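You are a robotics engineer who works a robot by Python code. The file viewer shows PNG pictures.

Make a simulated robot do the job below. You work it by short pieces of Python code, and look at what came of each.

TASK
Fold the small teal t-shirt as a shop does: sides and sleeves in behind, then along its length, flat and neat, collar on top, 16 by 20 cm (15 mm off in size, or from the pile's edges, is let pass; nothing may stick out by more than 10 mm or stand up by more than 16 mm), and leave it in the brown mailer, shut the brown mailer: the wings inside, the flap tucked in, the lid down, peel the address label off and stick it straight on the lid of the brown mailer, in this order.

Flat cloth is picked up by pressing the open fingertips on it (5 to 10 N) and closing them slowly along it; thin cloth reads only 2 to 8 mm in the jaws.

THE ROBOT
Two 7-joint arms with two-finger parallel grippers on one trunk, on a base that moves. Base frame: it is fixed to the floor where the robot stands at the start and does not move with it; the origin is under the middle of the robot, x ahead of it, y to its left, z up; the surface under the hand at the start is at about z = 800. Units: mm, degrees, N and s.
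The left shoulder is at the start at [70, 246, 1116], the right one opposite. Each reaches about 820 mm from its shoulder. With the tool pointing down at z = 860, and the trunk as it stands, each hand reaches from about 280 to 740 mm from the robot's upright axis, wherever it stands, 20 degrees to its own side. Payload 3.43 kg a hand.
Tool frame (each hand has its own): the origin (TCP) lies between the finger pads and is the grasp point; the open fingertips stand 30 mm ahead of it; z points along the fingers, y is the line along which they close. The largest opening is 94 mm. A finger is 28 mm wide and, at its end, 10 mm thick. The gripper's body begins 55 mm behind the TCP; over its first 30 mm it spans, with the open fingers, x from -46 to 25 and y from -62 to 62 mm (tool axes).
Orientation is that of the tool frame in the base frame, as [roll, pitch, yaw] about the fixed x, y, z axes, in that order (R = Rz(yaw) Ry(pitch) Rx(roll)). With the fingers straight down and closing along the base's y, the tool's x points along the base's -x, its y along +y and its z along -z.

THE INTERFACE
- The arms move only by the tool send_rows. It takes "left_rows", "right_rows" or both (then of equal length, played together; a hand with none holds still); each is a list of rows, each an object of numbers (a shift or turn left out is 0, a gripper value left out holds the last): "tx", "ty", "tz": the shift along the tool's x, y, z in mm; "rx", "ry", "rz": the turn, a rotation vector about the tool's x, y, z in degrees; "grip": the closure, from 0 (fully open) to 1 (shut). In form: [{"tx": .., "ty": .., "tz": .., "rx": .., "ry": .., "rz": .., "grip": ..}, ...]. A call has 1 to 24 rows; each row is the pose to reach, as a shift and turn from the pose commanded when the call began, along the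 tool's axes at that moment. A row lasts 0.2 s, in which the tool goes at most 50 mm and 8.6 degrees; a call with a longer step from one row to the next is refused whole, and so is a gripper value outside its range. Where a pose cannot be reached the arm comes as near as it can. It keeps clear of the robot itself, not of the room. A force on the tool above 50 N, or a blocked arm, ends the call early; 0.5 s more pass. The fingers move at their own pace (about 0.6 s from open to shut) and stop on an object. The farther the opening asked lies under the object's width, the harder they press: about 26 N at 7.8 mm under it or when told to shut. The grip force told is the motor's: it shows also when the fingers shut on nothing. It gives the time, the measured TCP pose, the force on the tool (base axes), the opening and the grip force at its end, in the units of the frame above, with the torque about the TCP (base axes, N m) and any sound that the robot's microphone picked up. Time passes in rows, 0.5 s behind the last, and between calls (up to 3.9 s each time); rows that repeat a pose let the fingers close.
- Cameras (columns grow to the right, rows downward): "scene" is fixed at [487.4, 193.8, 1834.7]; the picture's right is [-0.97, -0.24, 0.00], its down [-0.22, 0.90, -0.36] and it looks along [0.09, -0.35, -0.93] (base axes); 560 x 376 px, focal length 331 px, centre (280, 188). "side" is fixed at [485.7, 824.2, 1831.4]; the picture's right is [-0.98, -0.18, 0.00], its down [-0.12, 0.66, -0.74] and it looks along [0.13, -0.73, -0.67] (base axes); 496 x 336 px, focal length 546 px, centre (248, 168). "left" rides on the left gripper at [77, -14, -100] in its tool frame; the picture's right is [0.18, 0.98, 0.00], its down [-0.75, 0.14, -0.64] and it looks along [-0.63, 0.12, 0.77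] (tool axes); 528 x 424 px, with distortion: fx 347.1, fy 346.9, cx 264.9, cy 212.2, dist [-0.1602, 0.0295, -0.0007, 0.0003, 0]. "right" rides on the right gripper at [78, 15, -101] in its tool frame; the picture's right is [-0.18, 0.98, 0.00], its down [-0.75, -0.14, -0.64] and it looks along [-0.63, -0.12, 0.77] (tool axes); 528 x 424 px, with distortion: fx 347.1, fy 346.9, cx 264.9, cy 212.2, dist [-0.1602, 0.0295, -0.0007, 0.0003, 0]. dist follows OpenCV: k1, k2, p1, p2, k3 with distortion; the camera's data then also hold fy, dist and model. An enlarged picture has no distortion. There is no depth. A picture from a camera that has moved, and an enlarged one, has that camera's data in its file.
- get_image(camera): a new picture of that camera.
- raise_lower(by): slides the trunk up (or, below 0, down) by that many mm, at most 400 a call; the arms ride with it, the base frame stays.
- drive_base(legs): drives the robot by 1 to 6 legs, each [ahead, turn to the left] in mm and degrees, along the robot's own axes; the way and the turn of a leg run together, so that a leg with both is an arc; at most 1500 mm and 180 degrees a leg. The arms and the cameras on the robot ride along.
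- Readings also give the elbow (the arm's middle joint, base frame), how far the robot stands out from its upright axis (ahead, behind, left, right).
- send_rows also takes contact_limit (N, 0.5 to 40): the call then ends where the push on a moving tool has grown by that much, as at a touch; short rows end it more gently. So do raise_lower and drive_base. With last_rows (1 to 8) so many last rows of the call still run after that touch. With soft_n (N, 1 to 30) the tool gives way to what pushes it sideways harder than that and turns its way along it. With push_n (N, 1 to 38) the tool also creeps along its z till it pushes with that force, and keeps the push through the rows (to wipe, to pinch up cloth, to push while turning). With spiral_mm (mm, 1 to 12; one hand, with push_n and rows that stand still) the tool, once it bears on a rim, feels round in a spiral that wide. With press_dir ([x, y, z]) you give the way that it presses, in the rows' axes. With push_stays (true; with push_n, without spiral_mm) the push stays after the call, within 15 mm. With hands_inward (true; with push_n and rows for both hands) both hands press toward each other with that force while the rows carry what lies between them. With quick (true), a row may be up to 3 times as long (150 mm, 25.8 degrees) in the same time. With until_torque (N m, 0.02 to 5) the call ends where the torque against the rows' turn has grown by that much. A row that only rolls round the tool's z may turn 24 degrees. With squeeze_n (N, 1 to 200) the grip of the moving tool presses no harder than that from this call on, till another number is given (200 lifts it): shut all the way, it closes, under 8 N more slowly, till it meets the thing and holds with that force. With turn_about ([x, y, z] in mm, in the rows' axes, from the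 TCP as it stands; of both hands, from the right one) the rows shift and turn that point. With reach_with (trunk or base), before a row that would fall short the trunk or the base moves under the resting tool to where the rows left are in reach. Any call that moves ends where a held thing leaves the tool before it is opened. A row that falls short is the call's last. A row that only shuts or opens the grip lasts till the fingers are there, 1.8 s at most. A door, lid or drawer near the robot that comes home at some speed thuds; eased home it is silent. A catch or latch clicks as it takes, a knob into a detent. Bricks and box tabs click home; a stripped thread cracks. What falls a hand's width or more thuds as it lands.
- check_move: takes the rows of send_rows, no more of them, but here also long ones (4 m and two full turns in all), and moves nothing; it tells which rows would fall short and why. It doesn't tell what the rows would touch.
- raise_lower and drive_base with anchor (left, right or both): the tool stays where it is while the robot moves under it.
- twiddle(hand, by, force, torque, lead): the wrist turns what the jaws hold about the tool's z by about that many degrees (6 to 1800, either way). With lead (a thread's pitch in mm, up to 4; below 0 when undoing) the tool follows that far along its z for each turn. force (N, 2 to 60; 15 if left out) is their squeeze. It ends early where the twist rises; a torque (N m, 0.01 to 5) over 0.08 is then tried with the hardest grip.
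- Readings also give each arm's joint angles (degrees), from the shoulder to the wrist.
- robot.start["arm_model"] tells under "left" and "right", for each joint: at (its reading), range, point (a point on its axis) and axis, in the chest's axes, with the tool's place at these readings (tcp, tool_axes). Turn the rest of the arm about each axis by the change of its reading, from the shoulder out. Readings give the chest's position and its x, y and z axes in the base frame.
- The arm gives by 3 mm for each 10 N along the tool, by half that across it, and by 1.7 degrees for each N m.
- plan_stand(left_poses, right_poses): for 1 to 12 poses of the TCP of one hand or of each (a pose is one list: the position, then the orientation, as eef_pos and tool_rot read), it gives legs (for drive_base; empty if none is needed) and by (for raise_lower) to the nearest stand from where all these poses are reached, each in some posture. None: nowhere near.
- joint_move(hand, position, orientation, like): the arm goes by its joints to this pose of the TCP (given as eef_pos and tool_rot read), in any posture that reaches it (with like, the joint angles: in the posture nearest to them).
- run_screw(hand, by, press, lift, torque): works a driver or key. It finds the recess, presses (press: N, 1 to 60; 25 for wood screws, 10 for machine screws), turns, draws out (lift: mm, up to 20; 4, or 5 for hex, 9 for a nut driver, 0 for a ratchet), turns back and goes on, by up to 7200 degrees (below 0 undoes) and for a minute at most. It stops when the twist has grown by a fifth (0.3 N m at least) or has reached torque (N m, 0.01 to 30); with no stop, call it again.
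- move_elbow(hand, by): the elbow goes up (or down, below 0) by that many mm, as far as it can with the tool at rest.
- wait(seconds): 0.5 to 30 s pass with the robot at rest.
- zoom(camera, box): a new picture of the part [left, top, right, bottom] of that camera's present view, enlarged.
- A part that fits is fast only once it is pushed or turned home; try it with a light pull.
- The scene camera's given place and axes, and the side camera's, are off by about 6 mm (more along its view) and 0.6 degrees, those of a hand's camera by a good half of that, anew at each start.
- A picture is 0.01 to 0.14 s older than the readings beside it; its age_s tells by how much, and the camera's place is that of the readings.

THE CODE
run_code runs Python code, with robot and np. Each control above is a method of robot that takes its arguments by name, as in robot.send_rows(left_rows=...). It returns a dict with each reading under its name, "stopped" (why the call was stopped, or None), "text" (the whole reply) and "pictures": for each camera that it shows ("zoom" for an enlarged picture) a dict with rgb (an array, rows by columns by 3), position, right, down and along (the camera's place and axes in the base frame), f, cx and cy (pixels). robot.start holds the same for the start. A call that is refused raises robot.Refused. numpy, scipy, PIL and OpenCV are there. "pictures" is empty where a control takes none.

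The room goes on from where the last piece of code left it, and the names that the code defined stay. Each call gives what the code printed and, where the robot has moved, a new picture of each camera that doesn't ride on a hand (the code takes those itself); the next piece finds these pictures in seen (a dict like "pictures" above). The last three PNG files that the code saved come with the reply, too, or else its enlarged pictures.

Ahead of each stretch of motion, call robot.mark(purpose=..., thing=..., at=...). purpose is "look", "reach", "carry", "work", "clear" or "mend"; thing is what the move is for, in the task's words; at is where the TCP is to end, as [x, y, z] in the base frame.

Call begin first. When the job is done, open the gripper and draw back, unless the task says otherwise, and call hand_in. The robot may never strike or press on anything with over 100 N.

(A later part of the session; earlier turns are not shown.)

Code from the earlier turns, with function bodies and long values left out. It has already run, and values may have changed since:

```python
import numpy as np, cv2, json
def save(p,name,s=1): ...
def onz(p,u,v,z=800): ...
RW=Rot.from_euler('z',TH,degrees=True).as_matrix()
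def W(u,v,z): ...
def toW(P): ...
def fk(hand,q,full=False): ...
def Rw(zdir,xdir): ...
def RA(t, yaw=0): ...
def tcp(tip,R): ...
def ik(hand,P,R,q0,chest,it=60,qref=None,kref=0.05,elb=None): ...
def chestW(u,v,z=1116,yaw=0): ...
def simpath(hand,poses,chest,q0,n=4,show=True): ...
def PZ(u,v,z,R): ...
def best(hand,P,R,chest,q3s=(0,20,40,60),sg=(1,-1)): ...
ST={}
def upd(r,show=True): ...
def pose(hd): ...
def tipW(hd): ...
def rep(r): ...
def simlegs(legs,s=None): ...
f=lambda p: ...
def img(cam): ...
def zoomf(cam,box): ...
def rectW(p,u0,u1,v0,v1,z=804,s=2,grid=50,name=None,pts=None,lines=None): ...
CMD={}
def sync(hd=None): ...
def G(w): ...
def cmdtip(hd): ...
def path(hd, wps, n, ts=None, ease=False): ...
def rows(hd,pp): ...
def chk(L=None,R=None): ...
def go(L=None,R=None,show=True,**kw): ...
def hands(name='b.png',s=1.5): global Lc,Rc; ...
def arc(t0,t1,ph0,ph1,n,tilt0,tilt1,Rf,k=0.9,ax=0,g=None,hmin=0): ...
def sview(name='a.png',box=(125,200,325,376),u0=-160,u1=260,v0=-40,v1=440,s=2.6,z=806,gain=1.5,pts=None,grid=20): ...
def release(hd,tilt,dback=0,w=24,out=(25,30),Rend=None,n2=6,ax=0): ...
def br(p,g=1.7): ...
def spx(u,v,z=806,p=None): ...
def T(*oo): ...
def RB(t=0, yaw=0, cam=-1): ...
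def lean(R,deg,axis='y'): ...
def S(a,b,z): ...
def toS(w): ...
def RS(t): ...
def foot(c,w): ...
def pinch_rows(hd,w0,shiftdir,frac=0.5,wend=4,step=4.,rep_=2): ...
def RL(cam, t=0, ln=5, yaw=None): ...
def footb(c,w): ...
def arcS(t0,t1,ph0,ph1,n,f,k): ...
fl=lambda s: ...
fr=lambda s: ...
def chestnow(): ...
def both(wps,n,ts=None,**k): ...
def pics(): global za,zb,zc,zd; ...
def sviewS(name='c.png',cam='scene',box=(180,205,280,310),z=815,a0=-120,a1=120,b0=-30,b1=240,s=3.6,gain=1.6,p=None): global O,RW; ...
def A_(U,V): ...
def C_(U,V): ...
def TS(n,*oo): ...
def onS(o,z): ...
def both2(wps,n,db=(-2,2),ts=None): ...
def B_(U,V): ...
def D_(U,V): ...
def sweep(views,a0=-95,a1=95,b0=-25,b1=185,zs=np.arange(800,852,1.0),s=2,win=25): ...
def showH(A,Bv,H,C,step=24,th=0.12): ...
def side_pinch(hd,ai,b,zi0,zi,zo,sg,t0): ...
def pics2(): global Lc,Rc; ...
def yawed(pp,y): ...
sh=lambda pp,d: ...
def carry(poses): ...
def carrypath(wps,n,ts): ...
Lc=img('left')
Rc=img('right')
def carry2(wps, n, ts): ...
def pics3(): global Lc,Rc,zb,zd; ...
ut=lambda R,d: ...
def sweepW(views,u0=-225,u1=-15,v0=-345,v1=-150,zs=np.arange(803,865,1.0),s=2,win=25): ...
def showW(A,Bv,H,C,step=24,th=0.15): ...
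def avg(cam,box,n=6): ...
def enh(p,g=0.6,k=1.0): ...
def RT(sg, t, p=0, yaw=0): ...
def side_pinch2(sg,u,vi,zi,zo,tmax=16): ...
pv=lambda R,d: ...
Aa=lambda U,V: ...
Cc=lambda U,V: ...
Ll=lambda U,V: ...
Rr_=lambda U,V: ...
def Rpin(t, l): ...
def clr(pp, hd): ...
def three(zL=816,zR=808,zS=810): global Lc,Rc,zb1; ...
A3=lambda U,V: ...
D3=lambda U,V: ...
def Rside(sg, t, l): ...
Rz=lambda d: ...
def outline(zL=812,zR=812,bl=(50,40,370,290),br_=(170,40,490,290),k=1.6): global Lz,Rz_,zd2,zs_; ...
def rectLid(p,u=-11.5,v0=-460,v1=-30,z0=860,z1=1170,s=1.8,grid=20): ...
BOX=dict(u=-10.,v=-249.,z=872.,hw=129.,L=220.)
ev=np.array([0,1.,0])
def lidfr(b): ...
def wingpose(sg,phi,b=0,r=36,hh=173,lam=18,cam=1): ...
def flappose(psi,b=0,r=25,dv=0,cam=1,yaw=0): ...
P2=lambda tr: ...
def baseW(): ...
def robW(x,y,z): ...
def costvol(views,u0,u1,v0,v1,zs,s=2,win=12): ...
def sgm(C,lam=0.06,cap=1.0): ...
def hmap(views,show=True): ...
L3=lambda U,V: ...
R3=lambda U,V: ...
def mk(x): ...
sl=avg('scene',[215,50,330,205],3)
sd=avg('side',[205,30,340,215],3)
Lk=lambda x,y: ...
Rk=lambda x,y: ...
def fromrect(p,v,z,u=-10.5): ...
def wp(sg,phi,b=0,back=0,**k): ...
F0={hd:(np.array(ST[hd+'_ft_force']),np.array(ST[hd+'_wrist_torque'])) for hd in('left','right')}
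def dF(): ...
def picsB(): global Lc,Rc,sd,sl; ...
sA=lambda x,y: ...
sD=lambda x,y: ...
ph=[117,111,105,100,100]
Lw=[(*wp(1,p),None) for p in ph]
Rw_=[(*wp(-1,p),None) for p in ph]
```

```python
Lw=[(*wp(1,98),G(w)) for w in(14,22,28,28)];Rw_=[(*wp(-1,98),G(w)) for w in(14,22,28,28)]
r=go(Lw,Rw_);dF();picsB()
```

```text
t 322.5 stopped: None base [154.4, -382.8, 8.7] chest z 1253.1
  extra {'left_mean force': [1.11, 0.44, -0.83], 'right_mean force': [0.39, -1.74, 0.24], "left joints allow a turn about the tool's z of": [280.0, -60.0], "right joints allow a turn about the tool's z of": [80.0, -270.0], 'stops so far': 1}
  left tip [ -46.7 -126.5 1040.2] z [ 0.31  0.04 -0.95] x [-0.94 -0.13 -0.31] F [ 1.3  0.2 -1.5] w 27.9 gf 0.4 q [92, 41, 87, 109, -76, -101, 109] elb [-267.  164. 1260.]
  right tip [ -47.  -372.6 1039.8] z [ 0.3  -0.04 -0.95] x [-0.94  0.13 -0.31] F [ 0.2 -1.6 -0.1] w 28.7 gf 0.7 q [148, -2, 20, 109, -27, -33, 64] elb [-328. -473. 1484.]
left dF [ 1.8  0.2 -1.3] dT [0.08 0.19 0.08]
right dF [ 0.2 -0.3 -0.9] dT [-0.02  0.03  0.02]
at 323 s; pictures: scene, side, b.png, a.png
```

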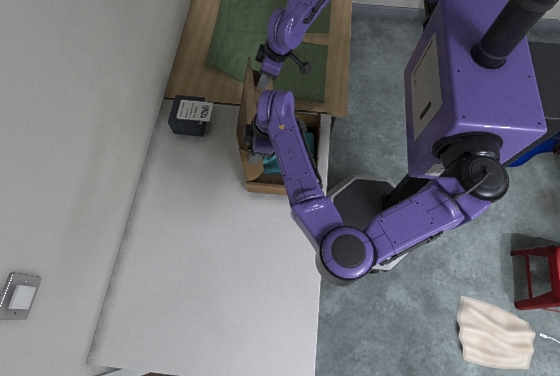

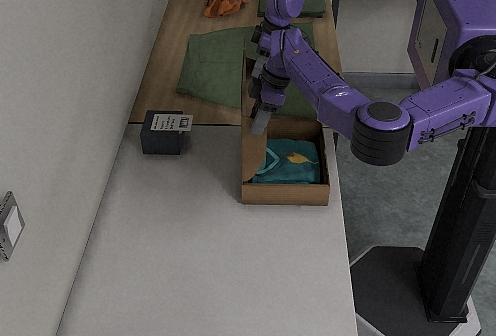

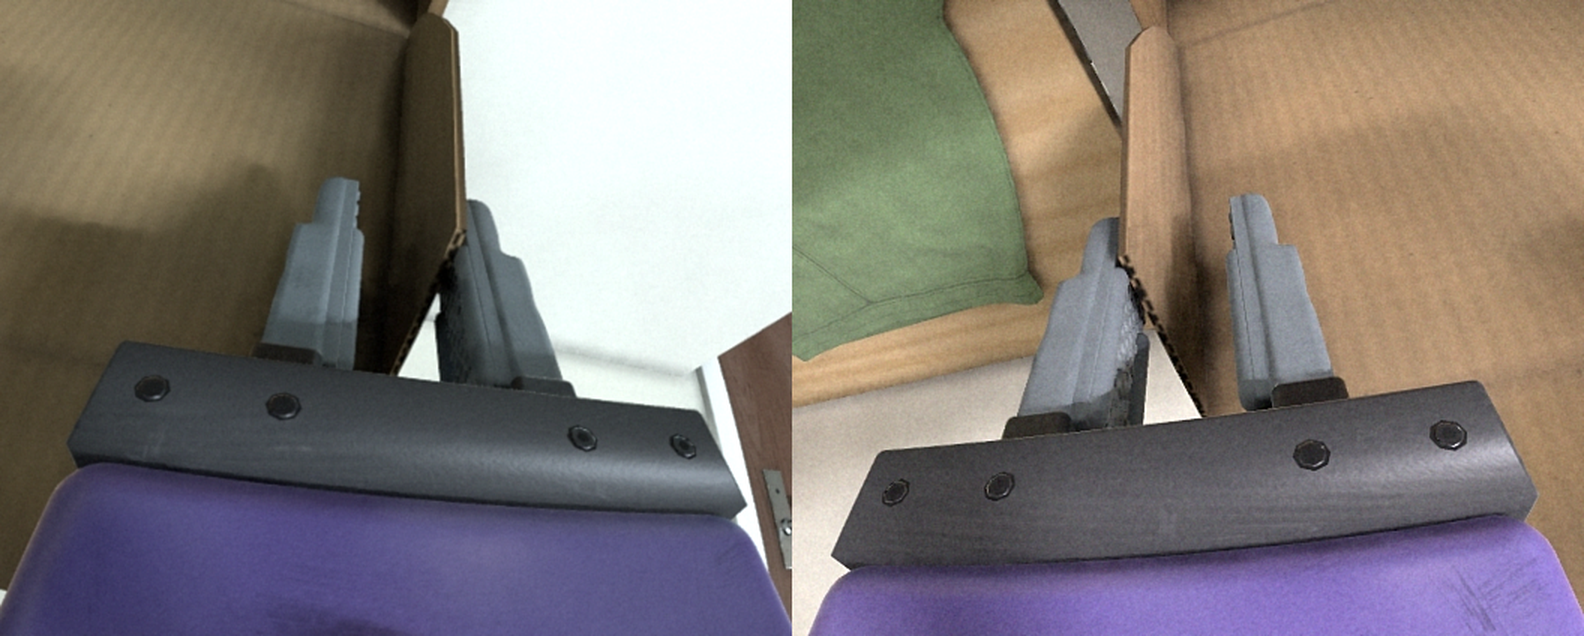

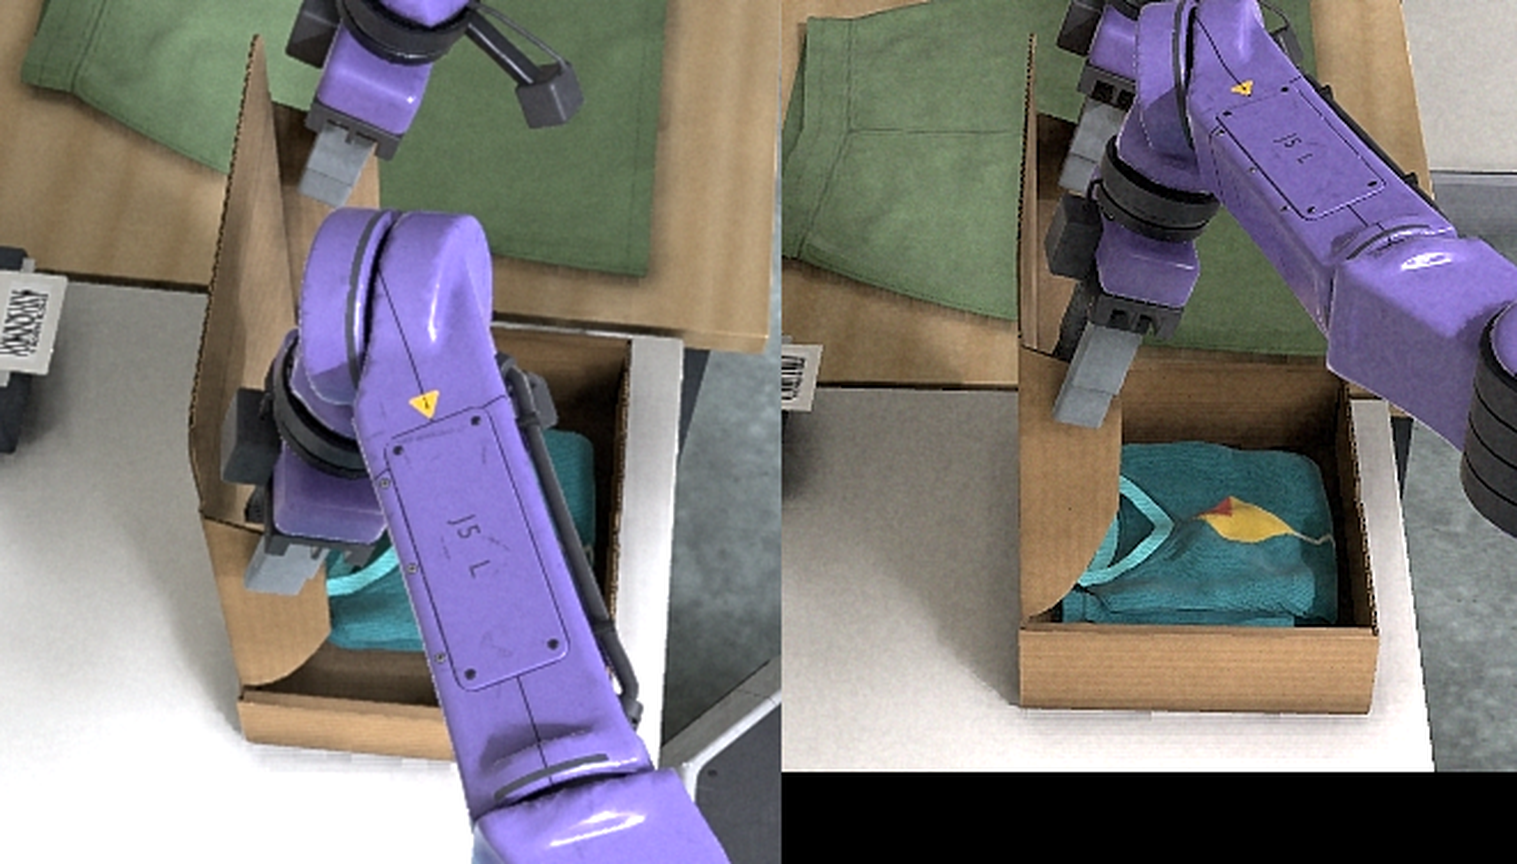

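```python
L3=lambda U,V:(Lc,U/1.5,V/1.5);R3=lambda U,V:(Rc,(U-792)/1.5,V/1.5)
print('left outer rear top',toW(onz(*sD(1021,630),871.5)).round(1),toW(onz(*sA(240,702),871.5)).round(1),'front',toW(onz(*sD(1378,637),871.5)).round(1),'right front',toW(onz(*sA(633,340),871.5)).round(1))
print('flap top right');T(sA(259,36),sD(1033,35))
print('left wing corner',toW(onz(*L3(462,232),1057.5)).round(1),toW(onz(*L3(456,32),960)).round(1),'right',toW(onz(*R3(1124,258),1059)).round(1),toW(onz(*R3(1129,46),960)).round(1))
ch=(np.array(ST['chest position'],float),np.array(ST['chest axes'],float).T)
print(ch[1].round(2))
ch=chestW(*baseW()[:2],1253,baseW()[2])
BOX['u']=-15.5
q=simpath('right',[P2((np.array([-60,-372,1110.]),wp(-1,80)[1])),P2((np.array([-35,-330,1165.]),wp(-1,40,lam=8)[1]))]+[P2(flappose(p,r=r_,dv=-50,cam=-1)) for p,r_ in((0,75),(0,22),(30,22),(60,22),(90,22),(115,22),(80,22),(80,90))],ch,ST['right_joint angles'],n=4)
```

```text
left outer rear top [ -17.1 -109.5  871.5] [ -18.4 -109.3  871.5] front [-239.5 -111.2  871.5] right front [-237.9 -392.4  871.5]
flap top right
[ -15.3 -367.2 1143.3] [0.0, 0.0]
left wing corner [ -69.5 -116.4 1057.5] [ -70.8 -117.   960. ] right [ -69.8 -381.7 1059. ] [ -70.3 -381.8  960. ]
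[[ 0.99 -0.15  0.  ]
 [ 0.15  0.99  0.  ]
 [-0.   -0.    1.  ]]
  right [ -69. -374. 1139.] q [153.  17.  29. 113. -36. -47.  54.] err 0 0 elb [-352. -563. 1492.] wr [-127. -384. 1319.]
  right [ -38. -333. 1195.] q [137.  21.  48.  90. -21. -80.  19.] err 0 0 elb [-298. -576. 1444.] wr [ -55. -354. 1383.]
  right [ -16. -300. 1193.] q [126.  13.  58.  73. -19. -99. -12.] err 0 0 elb [-259. -530. 1409.] wr [ -16. -300. 1383.]
  right [ -16. -300. 1140.] q [122.  13.  56.  76. -26. -91. -14.] err 0 0 elb [-248. -534. 1391.] wr [ -16. -300. 1330.]
  right [ -41. -300. 1133.] q [137.  17.  48. 108. -68. -59.   9.] err 0 0 elb [-294. -555. 1448.] wr [-136. -300. 1298.]
  right [ -61. -300. 1114.] q [ 143.    4.   39.  126. -114.  -66.   66.] err 0 0 elb [-307. -495. 1470.] wr [-225. -300. 1209.]
  right [ -67. -300. 1088.] q [ 124.   -7.   33.  123. -117. -118.  107.] err 0 0 elb [-252. -440. 1393.] wr [-258. -300. 1088.]
  right [ -63. -300. 1066.] q [ 109.  -23.   18.  106.  -85. -161.  151.] err 0 0 elb [-245. -369. 1314.] wr [-235. -300.  986.]
  right [ -67. -300. 1097.] q [ 130.   -1.   36.  126. -120. -101.   93.] err 0 0 elb [-265. -466. 1421.] wr [-254. -300. 1130.]
  right [-134. -300. 1109.] q [ 133.   -3.   43.  137. -108. -114.  102.] err 0 0 elb [-277. -458. 1435.] wr [-321. -300. 1142.]
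at 323 s; pictures: none, as the robot has not moved
```

```python
BOX.update(u=-16.3,v=-250.7)
tl=cmdtip('left');tr=cmdtip('right');zl_=(RW.T@CMD['left'][1])[:,2];zr_=(RW.T@CMD['right'][1])[:,2]
tf,Rf=flappose(0,r=22,dv=-50,cam=-1);tf=tf+[0.8,0,0]
Lp=path('left',[(tl-zl_*45+[0,3,0],None,34),((-45,-85,1125),RB(10),30),((25,-85,1115),RB(3),28)],24,ts=[4,11,24])
Rp=path('right',[(tr-zr_*45+[0,-3,0],None,34),((-62,-360,1140),wp(-1,70,lam=13)[1],32),((-30,-315,1172),wp(-1,18,lam=4)[1],30),(tf+[0,0,50],Rf,30),(tf,Rf,22)],24,ts=[4,9,16,19.5,24])
print([p[0].round().tolist() for p in Rp])
if chk(Lp,Rp):
    robot.mark(purpose='reach',thing='brown mailer: its tuck flap',at=tcp(W(*tf),Rf).tolist())
    r=go(Lp[:20],Rp[:20]);picsB()
```

```text
[[-52.0, -373.0, 1050.0], [-56.0, -373.0, 1061.0], [-59.0, -374.0, 1072.0], [-61.0, -374.0, 1083.0], [-61.0, -373.0, 1095.0], [-62.0, -371.0, 1108.0], [-62.0, -367.0, 1120.0], [-62.0, -364.0, 1132.0], [-62.0, -360.0, 1140.0], [-61.0, -355.0, 1147.0], [-57.0, -349.0, 1153.0], [-53.0, -342.0, 1159.0], [-47.0, -335.0, 1164.0], [-41.0, -327.0, 1168.0], [-35.0, -321.0, 1171.0], [-30.0, -315.0, 1172.0], [-25.0, -310.0, 1171.0], [-20.0, -305.0, 1167.0], [-16.0, -301.0, 1163.0], [-16.0, -301.0, 1157.0], [-16.0, -301.0, 1149.0], [-16.0, -301.0, 1138.0], [-16.0, -301.0, 1125.0], [-16.0, -301.0, 1110.0]]
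every row is in reach
t 327.2 stopped: None base [154.4, -382.8, 8.7] chest z 1252.9
  extra {"left joints allow a turn about the tool's z of": [290.0, -150.0], "right joints allow a turn about the tool's z of": [180.0, -210.0], 'stops so far': 1}
  left tip [  -2.4  -84.3 1121.7] z [ 0.09 -0.   -1.  ] x [-1.   -0.   -0.09] F [-0.1  0.4 -0.4] w 27.9 gf 0.0 q [99, 37, 92, 86, -49, -116, 87] elb [-260.  148. 1293.]
  right tip [ -15.2 -300.7 1157.4] z [-0. -0. -1.] x [ 0. -1.  0.] F [ 0.2 -0.8  0.3] w 28.7 gf 0.0 q [128, 10, 53, 72, -16, -95, -16] elb [-265. -521. 1418.]
at 327 s; pictures: scene, side, b.png, a.png
```

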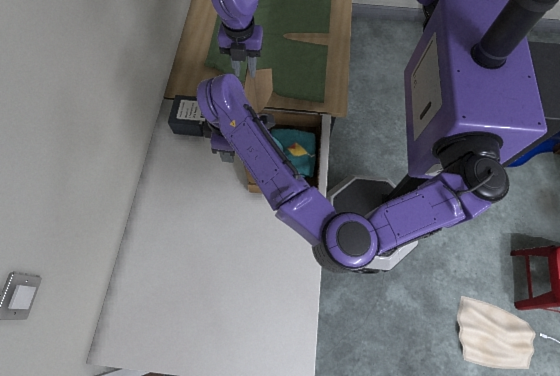

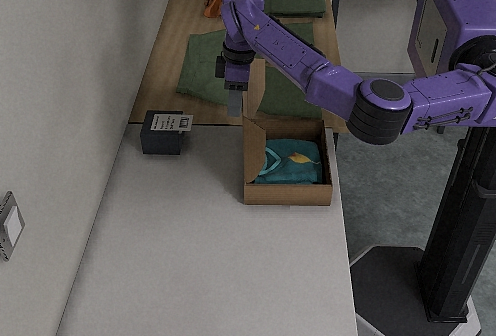

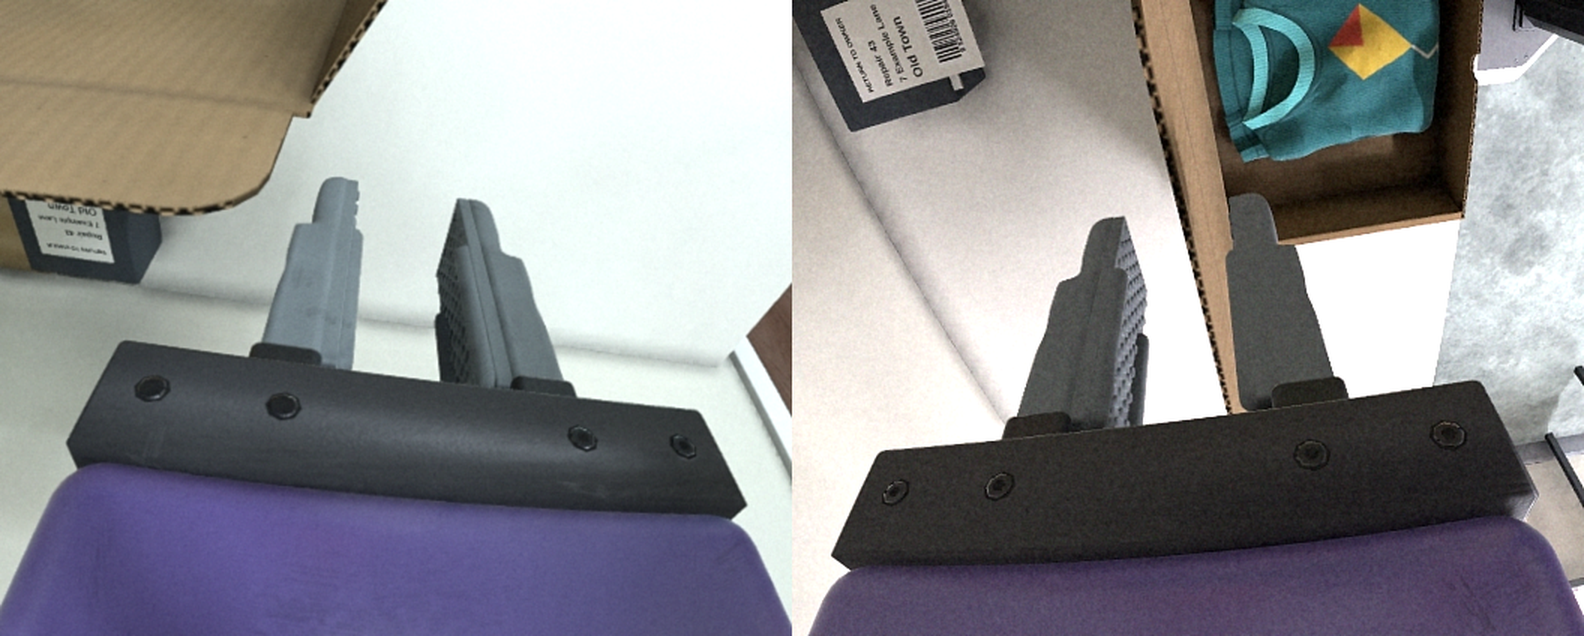

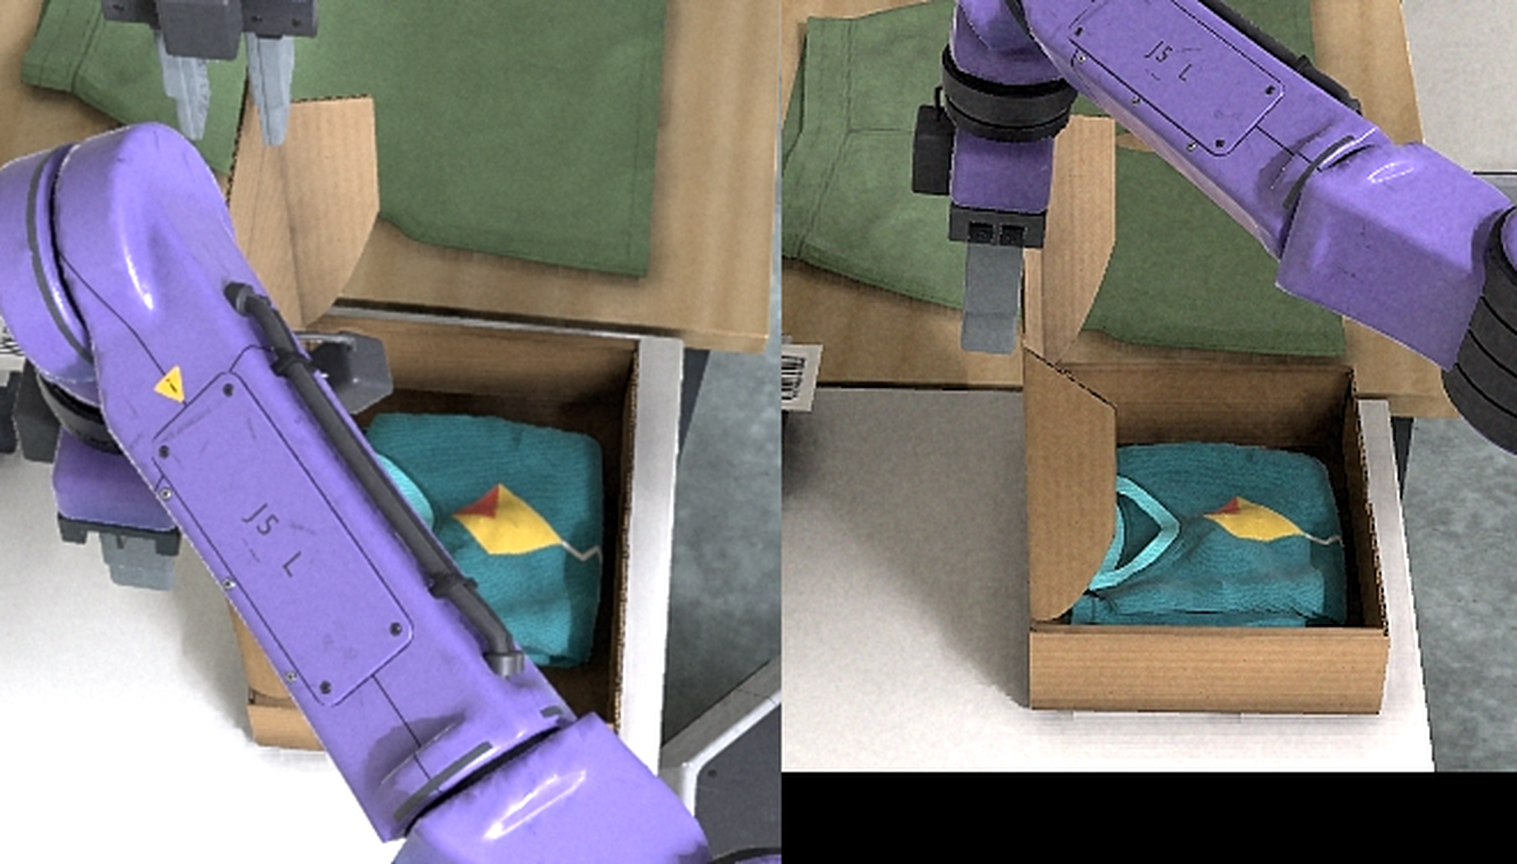

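```python
print('left outer rear top',toW(onz(*sD(1030,630),871.5)).round(1),toW(onz(*sA(248,705),871.5)).round(1),'front',toW(onz(*sD(1388,637),871.5)).round(1),'right front',toW(onz(*sA(640,341),871.5)).round(1))
print('right wing corner');T(sA(373,96),sD(1114,120));print('lower');T(sA(378,210),sD(1114,243))
print('left wing corner',toW(onz(*sD(1116,409),1057.5)).round(1),toW(onz(*sD(1115,530),960)).round(1))
print('flap top',[toW(onz(*R3(x,y),1144.5)).round(1) for x,y in((1137,0),(1175,190),(1228,410))],[toW(onz(*L3(x,y),1144.5)).round(1) for x,y in((0,195),(200,211))])
```

```text
left outer rear top [ -22.7 -109.7  871.5] [ -23.4 -107.9  871.5] front [-245.7 -111.5  871.5] right front [-242.6 -392.2  871.5]
right wing corner
[ -67.2 -410.2 1058. ] [0.0, 0.0]
lower
[ -69.  -406.6  962.5] [0.1, 0.1]
left wing corner [ -72.9  -97.  1057.5] [ -74.1 -105.1  960. ]
flap top [array([ -16.6, -366.3, 1144.5]), array([ -15.5, -312.9, 1144.5]), array([ -17.4, -210. , 1144.5])] [array([ -11.5, -191.8, 1144.5]), array([ -14.5, -136.6, 1144.5])]
at 327 s; pictures: none, as the robot has not moved
```

```python
BOX.update(u=-21.5,v=-251.)
fp=lambda p,r_=22,b=-1.3:flappose(p,b=b,r=r_,dv=-50,cam=-1)
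tf,Rf=fp(0);print(tf)
Rq=path('right',[(tf,Rf,14)],4)+[(tf,Rf,G(6))]*3
Lq=path('left',[((25,-80,1112),RT(1,8,3),20)],7)
if chk(Lq,Rq): r=go(Lq,Rq)
F0={hd:(np.array(ST[hd+'_ft_force']),np.array(ST[hd+'_wrist_torque'])) for hd in('left','right')}
Rq=[(*fp(p),None) for p in np.linspace(0,120,17)[1:]]
chk(None,Rq)
```

```text
[ -16.05503994 -301.         1109.93822624]
every row is in reach
t 329.7 stopped: None base [154.4, -382.8, 8.7] chest z 1253.3
  extra {"left joints allow a turn about the tool's z of": [280.0, -160.0], "right joints allow a turn about the tool's z of": [180.0, -200.0], 'stops so far': 1}
  left tip [  24.4  -79.2 1112.9] z [ 0.06 -0.14 -0.99] x [-1.   -0.01 -0.06] F [-0.1  0.1 -1.2] w 20.9 gf 0.0 q [94, 36, 96, 77, -48, -112, 78] elb [-256.  145. 1275.]
  right tip [ -16.4 -300.2 1113.7] z [-0.02  0.01 -1.  ] x [ 0.01 -1.   -0.01] F [ 0.6 -0.4  7.6] w 7.3 gf 4.6 q [124, 10, 52, 74, -20, -90, -17] elb [-254. -524. 1400.]
every row is in reach
at 330 s; pictures: scene, side
```

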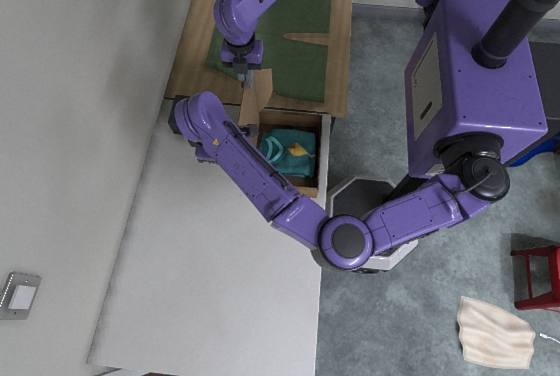

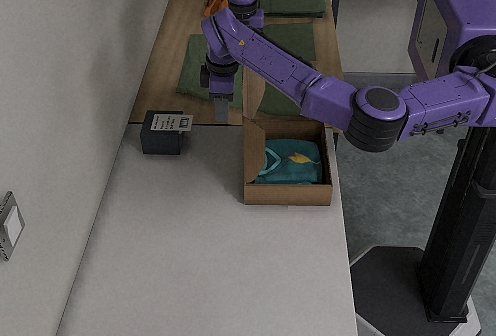

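```python
Rq=[(*fp(p,26.2),None) for p in np.r_[2,np.linspace(0,120,17)[1:]]]
robot.mark(purpose='work',thing='brown mailer: crease the flap',at=tcp(W(*Rq[-1][0]),Rq[-1][1]).tolist())
if chk(None,Rq):
    r=go(None,Rq[:9]);picsB()
```

```text
every row is in reach
t 332.1 stopped: None base [154.4, -382.8, 8.7] chest z 1253.4
  extra {"right joints allow a turn about the tool's z of": [120.0, -70.0], 'stops so far': 1}
  left tip [  24.8  -79.5 1112.1] z [ 0.06 -0.14 -0.99] x [-1.   -0.01 -0.06] F [-0.2  0.1 -0.7] w 20.9 gf 0.0 q [94, 36, 96, 77, -48, -112, 78] elb [-256.  144. 1275.]
  right tip [ -41.5 -300.  1103.4] z [ 0.85  0.01 -0.53] x [ 0.   -1.   -0.01] F [-3.4 -2.4  7.1] w 7.6 gf 5.6 q [149, -2, 37, 126, -113, -57, 67] elb [-336. -469. 1490.]
at 332 s; pictures: scene, side, b.png, a.png
```

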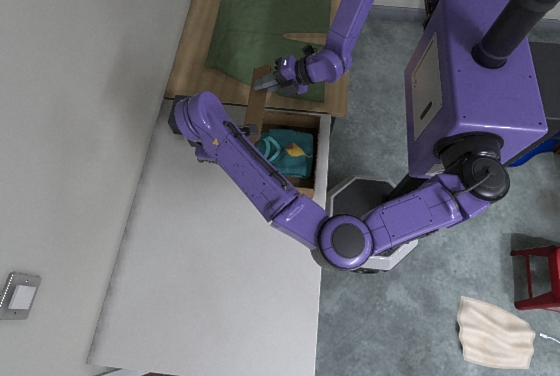

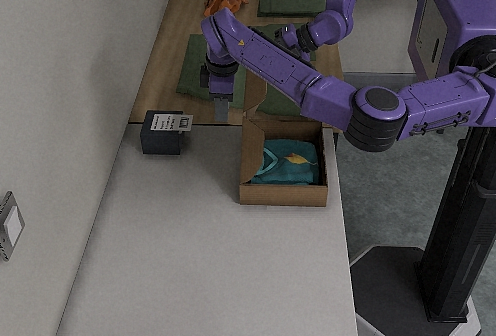

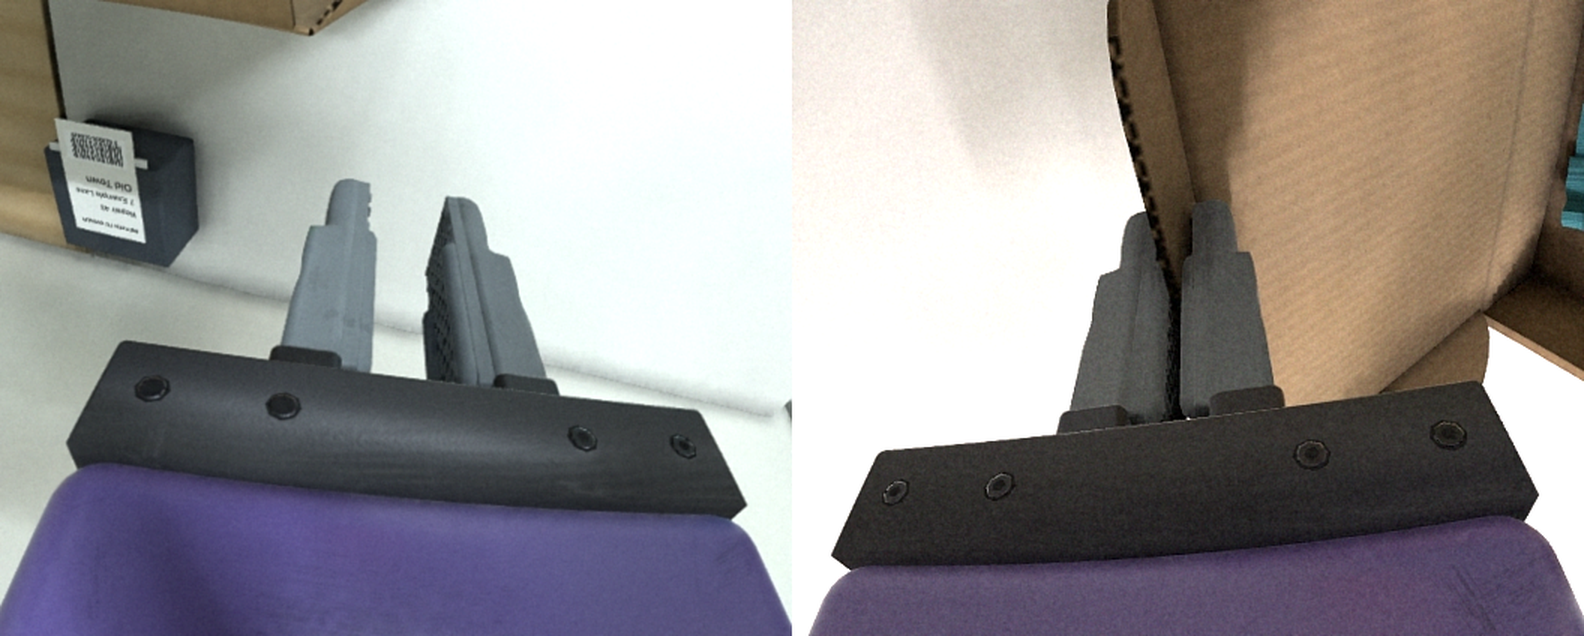

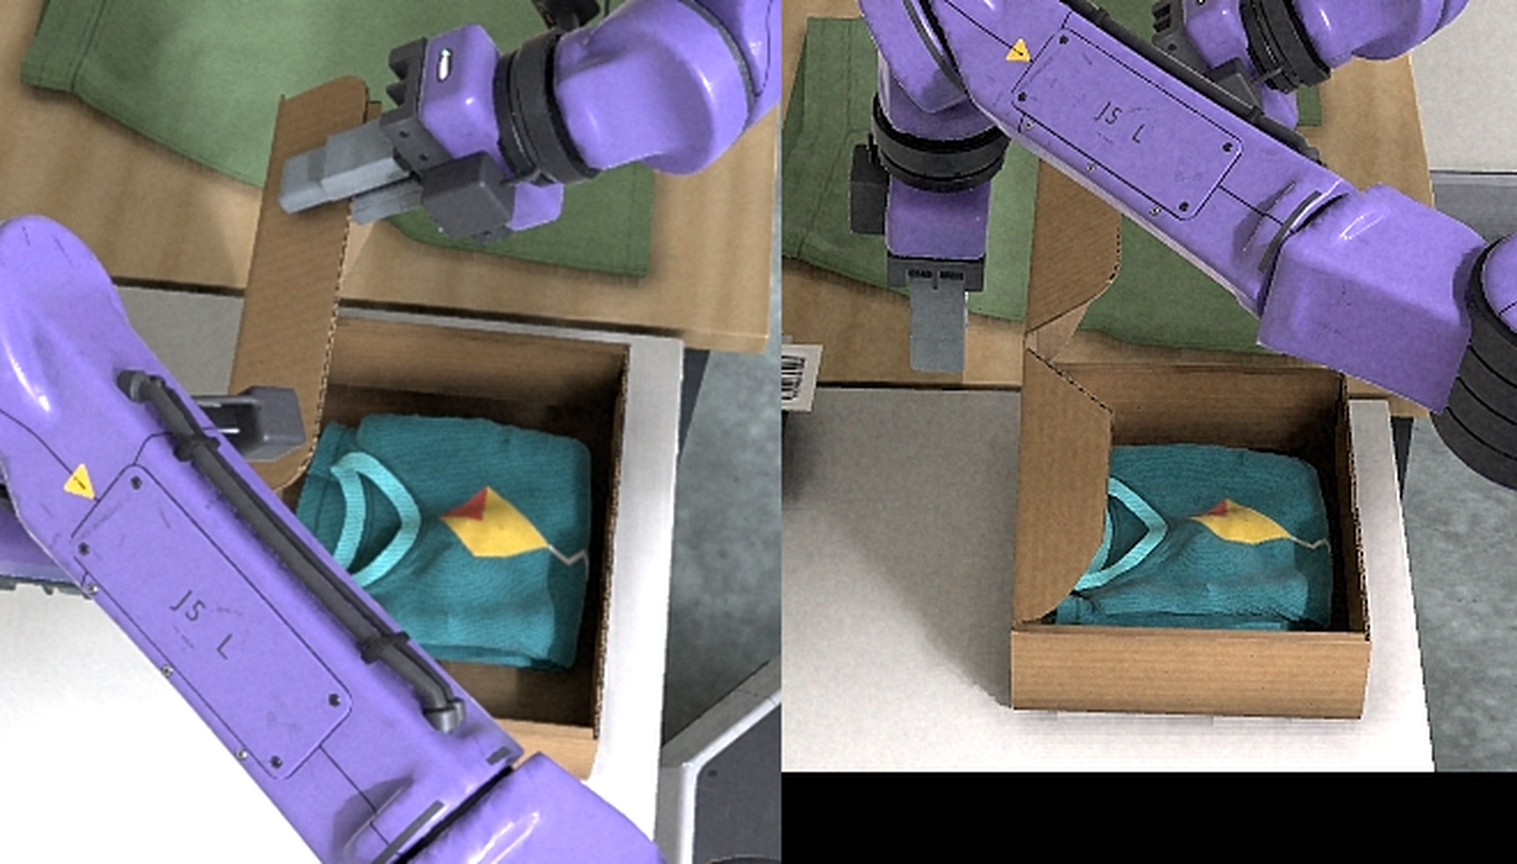

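```python
def fq(a,c,r_=26.2,v=-301):
    a=np.radians(a);f=np.array([-np.sin(a),0,np.cos(a)]);return np.array([c[0],v,c[1]])+r_*f,Rw(-f,-ev)
aa=np.linspace(58.7,120,9)[1:];cs=[(-17.5-1.5*k,1089+2.5*k) for k in np.linspace(0.3,1,8)]
Rq=[(*fq(a,c),None) for a,c in zip(aa,cs)]
if chk(None,Rq):
    r=go(None,Rq);picsB()
```

```text
every row is in reach
t 335.4 stopped: None base [154.3, -382.8, 8.7] chest z 1254.3
  extra {"right joints allow a turn about the tool's z of": [80.0, -280.0], 'stops so far': 1}
  left tip [  25.1  -79.7 1112. ] z [ 0.06 -0.14 -0.99] x [-1.   -0.01 -0.05] F [ 0.1  0.3 -1. ] w 20.9 gf 0.1 q [94, 36, 96, 77, -48, -112, 78] elb [-256.  144. 1275.]
  right tip [ -43.1 -299.7 1079.9] z [0.87 0.   0.5 ] x [ 0.01 -1.   -0.  ] F [-6.5 -7.6  4.4] w 7.7 gf 5.9 q [86, 12, 43, 103, -142, -162, 111] elb [-218. -532. 1213.]
at 335 s; pictures: scene, side, b.png, a.png
```

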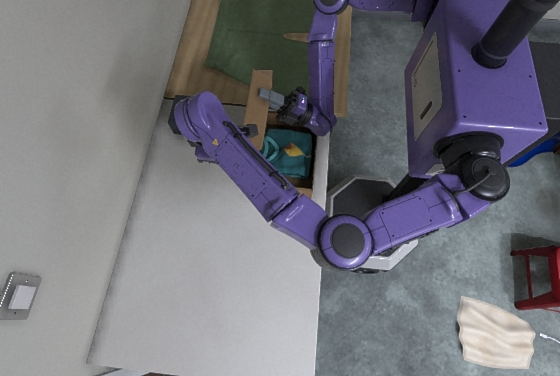

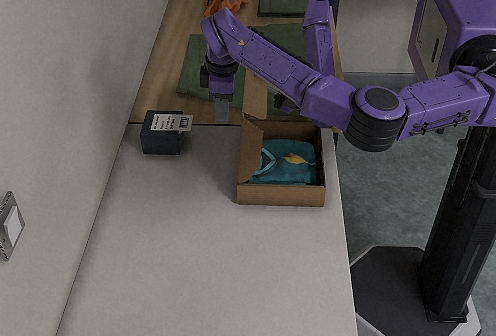

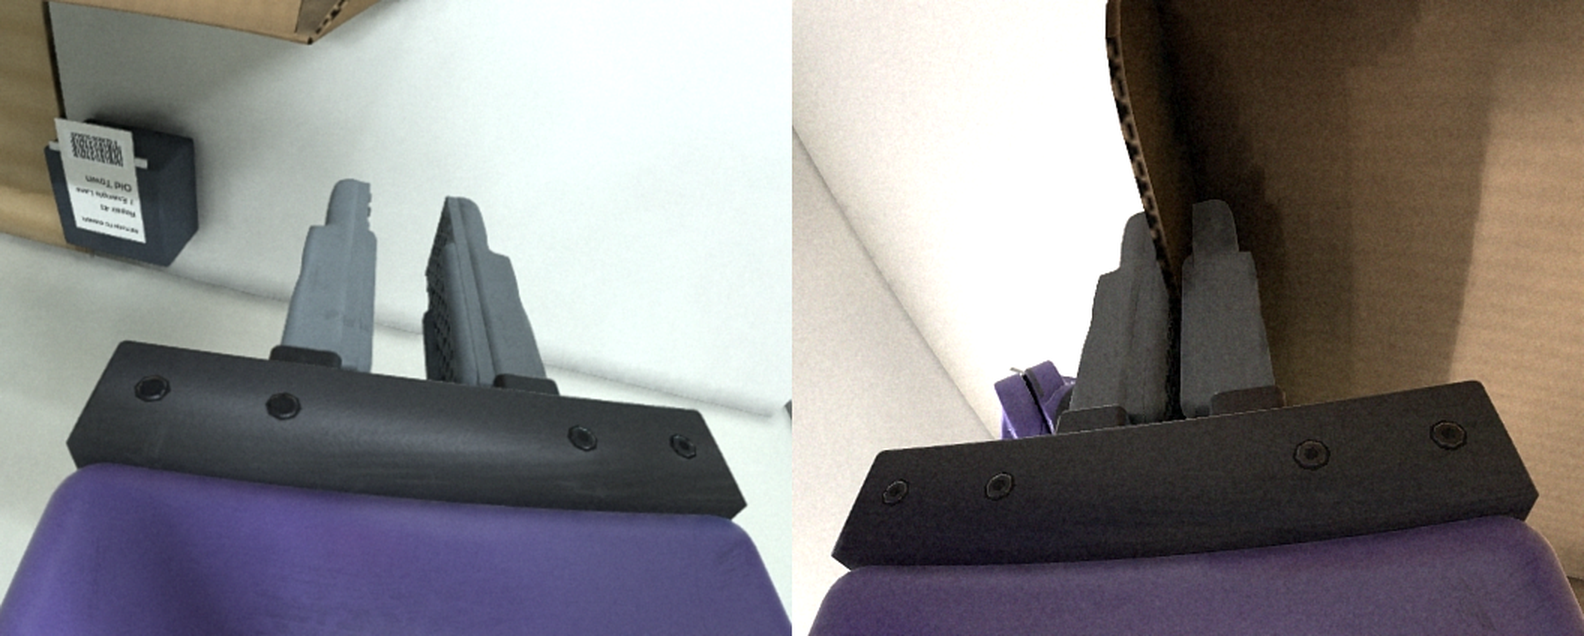

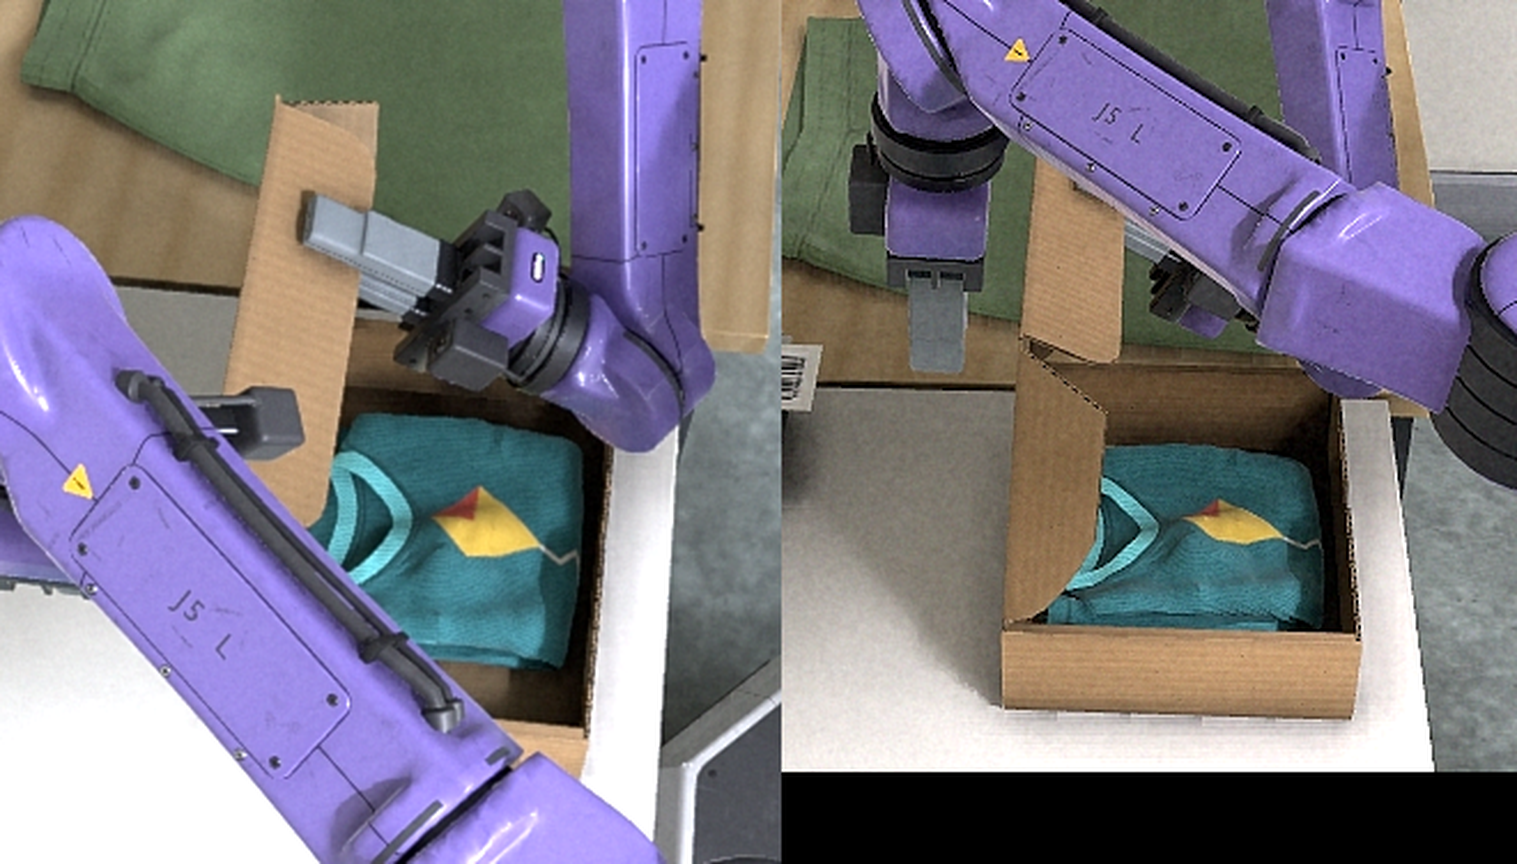

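```python
aa=np.linspace(120,66,8)[1:];cs=[(-19+1.5*k,1091.5) for k in np.linspace(0.2,1,7)]
Rq=[(*fq(a,c),None) for a,c in zip(aa,cs)]
Rq+=[(*fq(64,cs[-1],r_),G(w)) for r_,w in((26.2,16),(26.2,30),(27,36))]
if chk(None,Rq):
    robot.mark(purpose='clear',thing='brown mailer: its flap',at=tcp(W(*fq(64,cs[-1],80)[0]),Rq[-1][1]).tolist())
    r=go(None,Rq);picsB()
```

```text
every row is in reach
t 337.5 stopped: None base [154.3, -382.8, 8.7] chest z 1253.5
  extra {"right joints allow a turn about the tool's z of": [180.0, -190.0], 'stops so far': 1}
  left tip [  25.7  -79.9 1111.8] z [ 0.05 -0.14 -0.99] x [-1.   -0.01 -0.05] F [ 0.1 -0.  -0.6] w 20.9 gf 0.1 q [94, 36, 96, 77, -48, -112, 78] elb [-256.  144. 1275.]
  right tip [ -41.4 -300.6 1103.5] z [ 0.9   0.   -0.44] x [ 0.   -1.   -0.01] F [-2.5 -4.7 -0.4] w 35.8 gf 0.1 q [126, 19, 51, 127, -117, -89, 62] elb [-264. -569. 1402.]
at 338 s; pictures: scene, side, b.png, a.png
```

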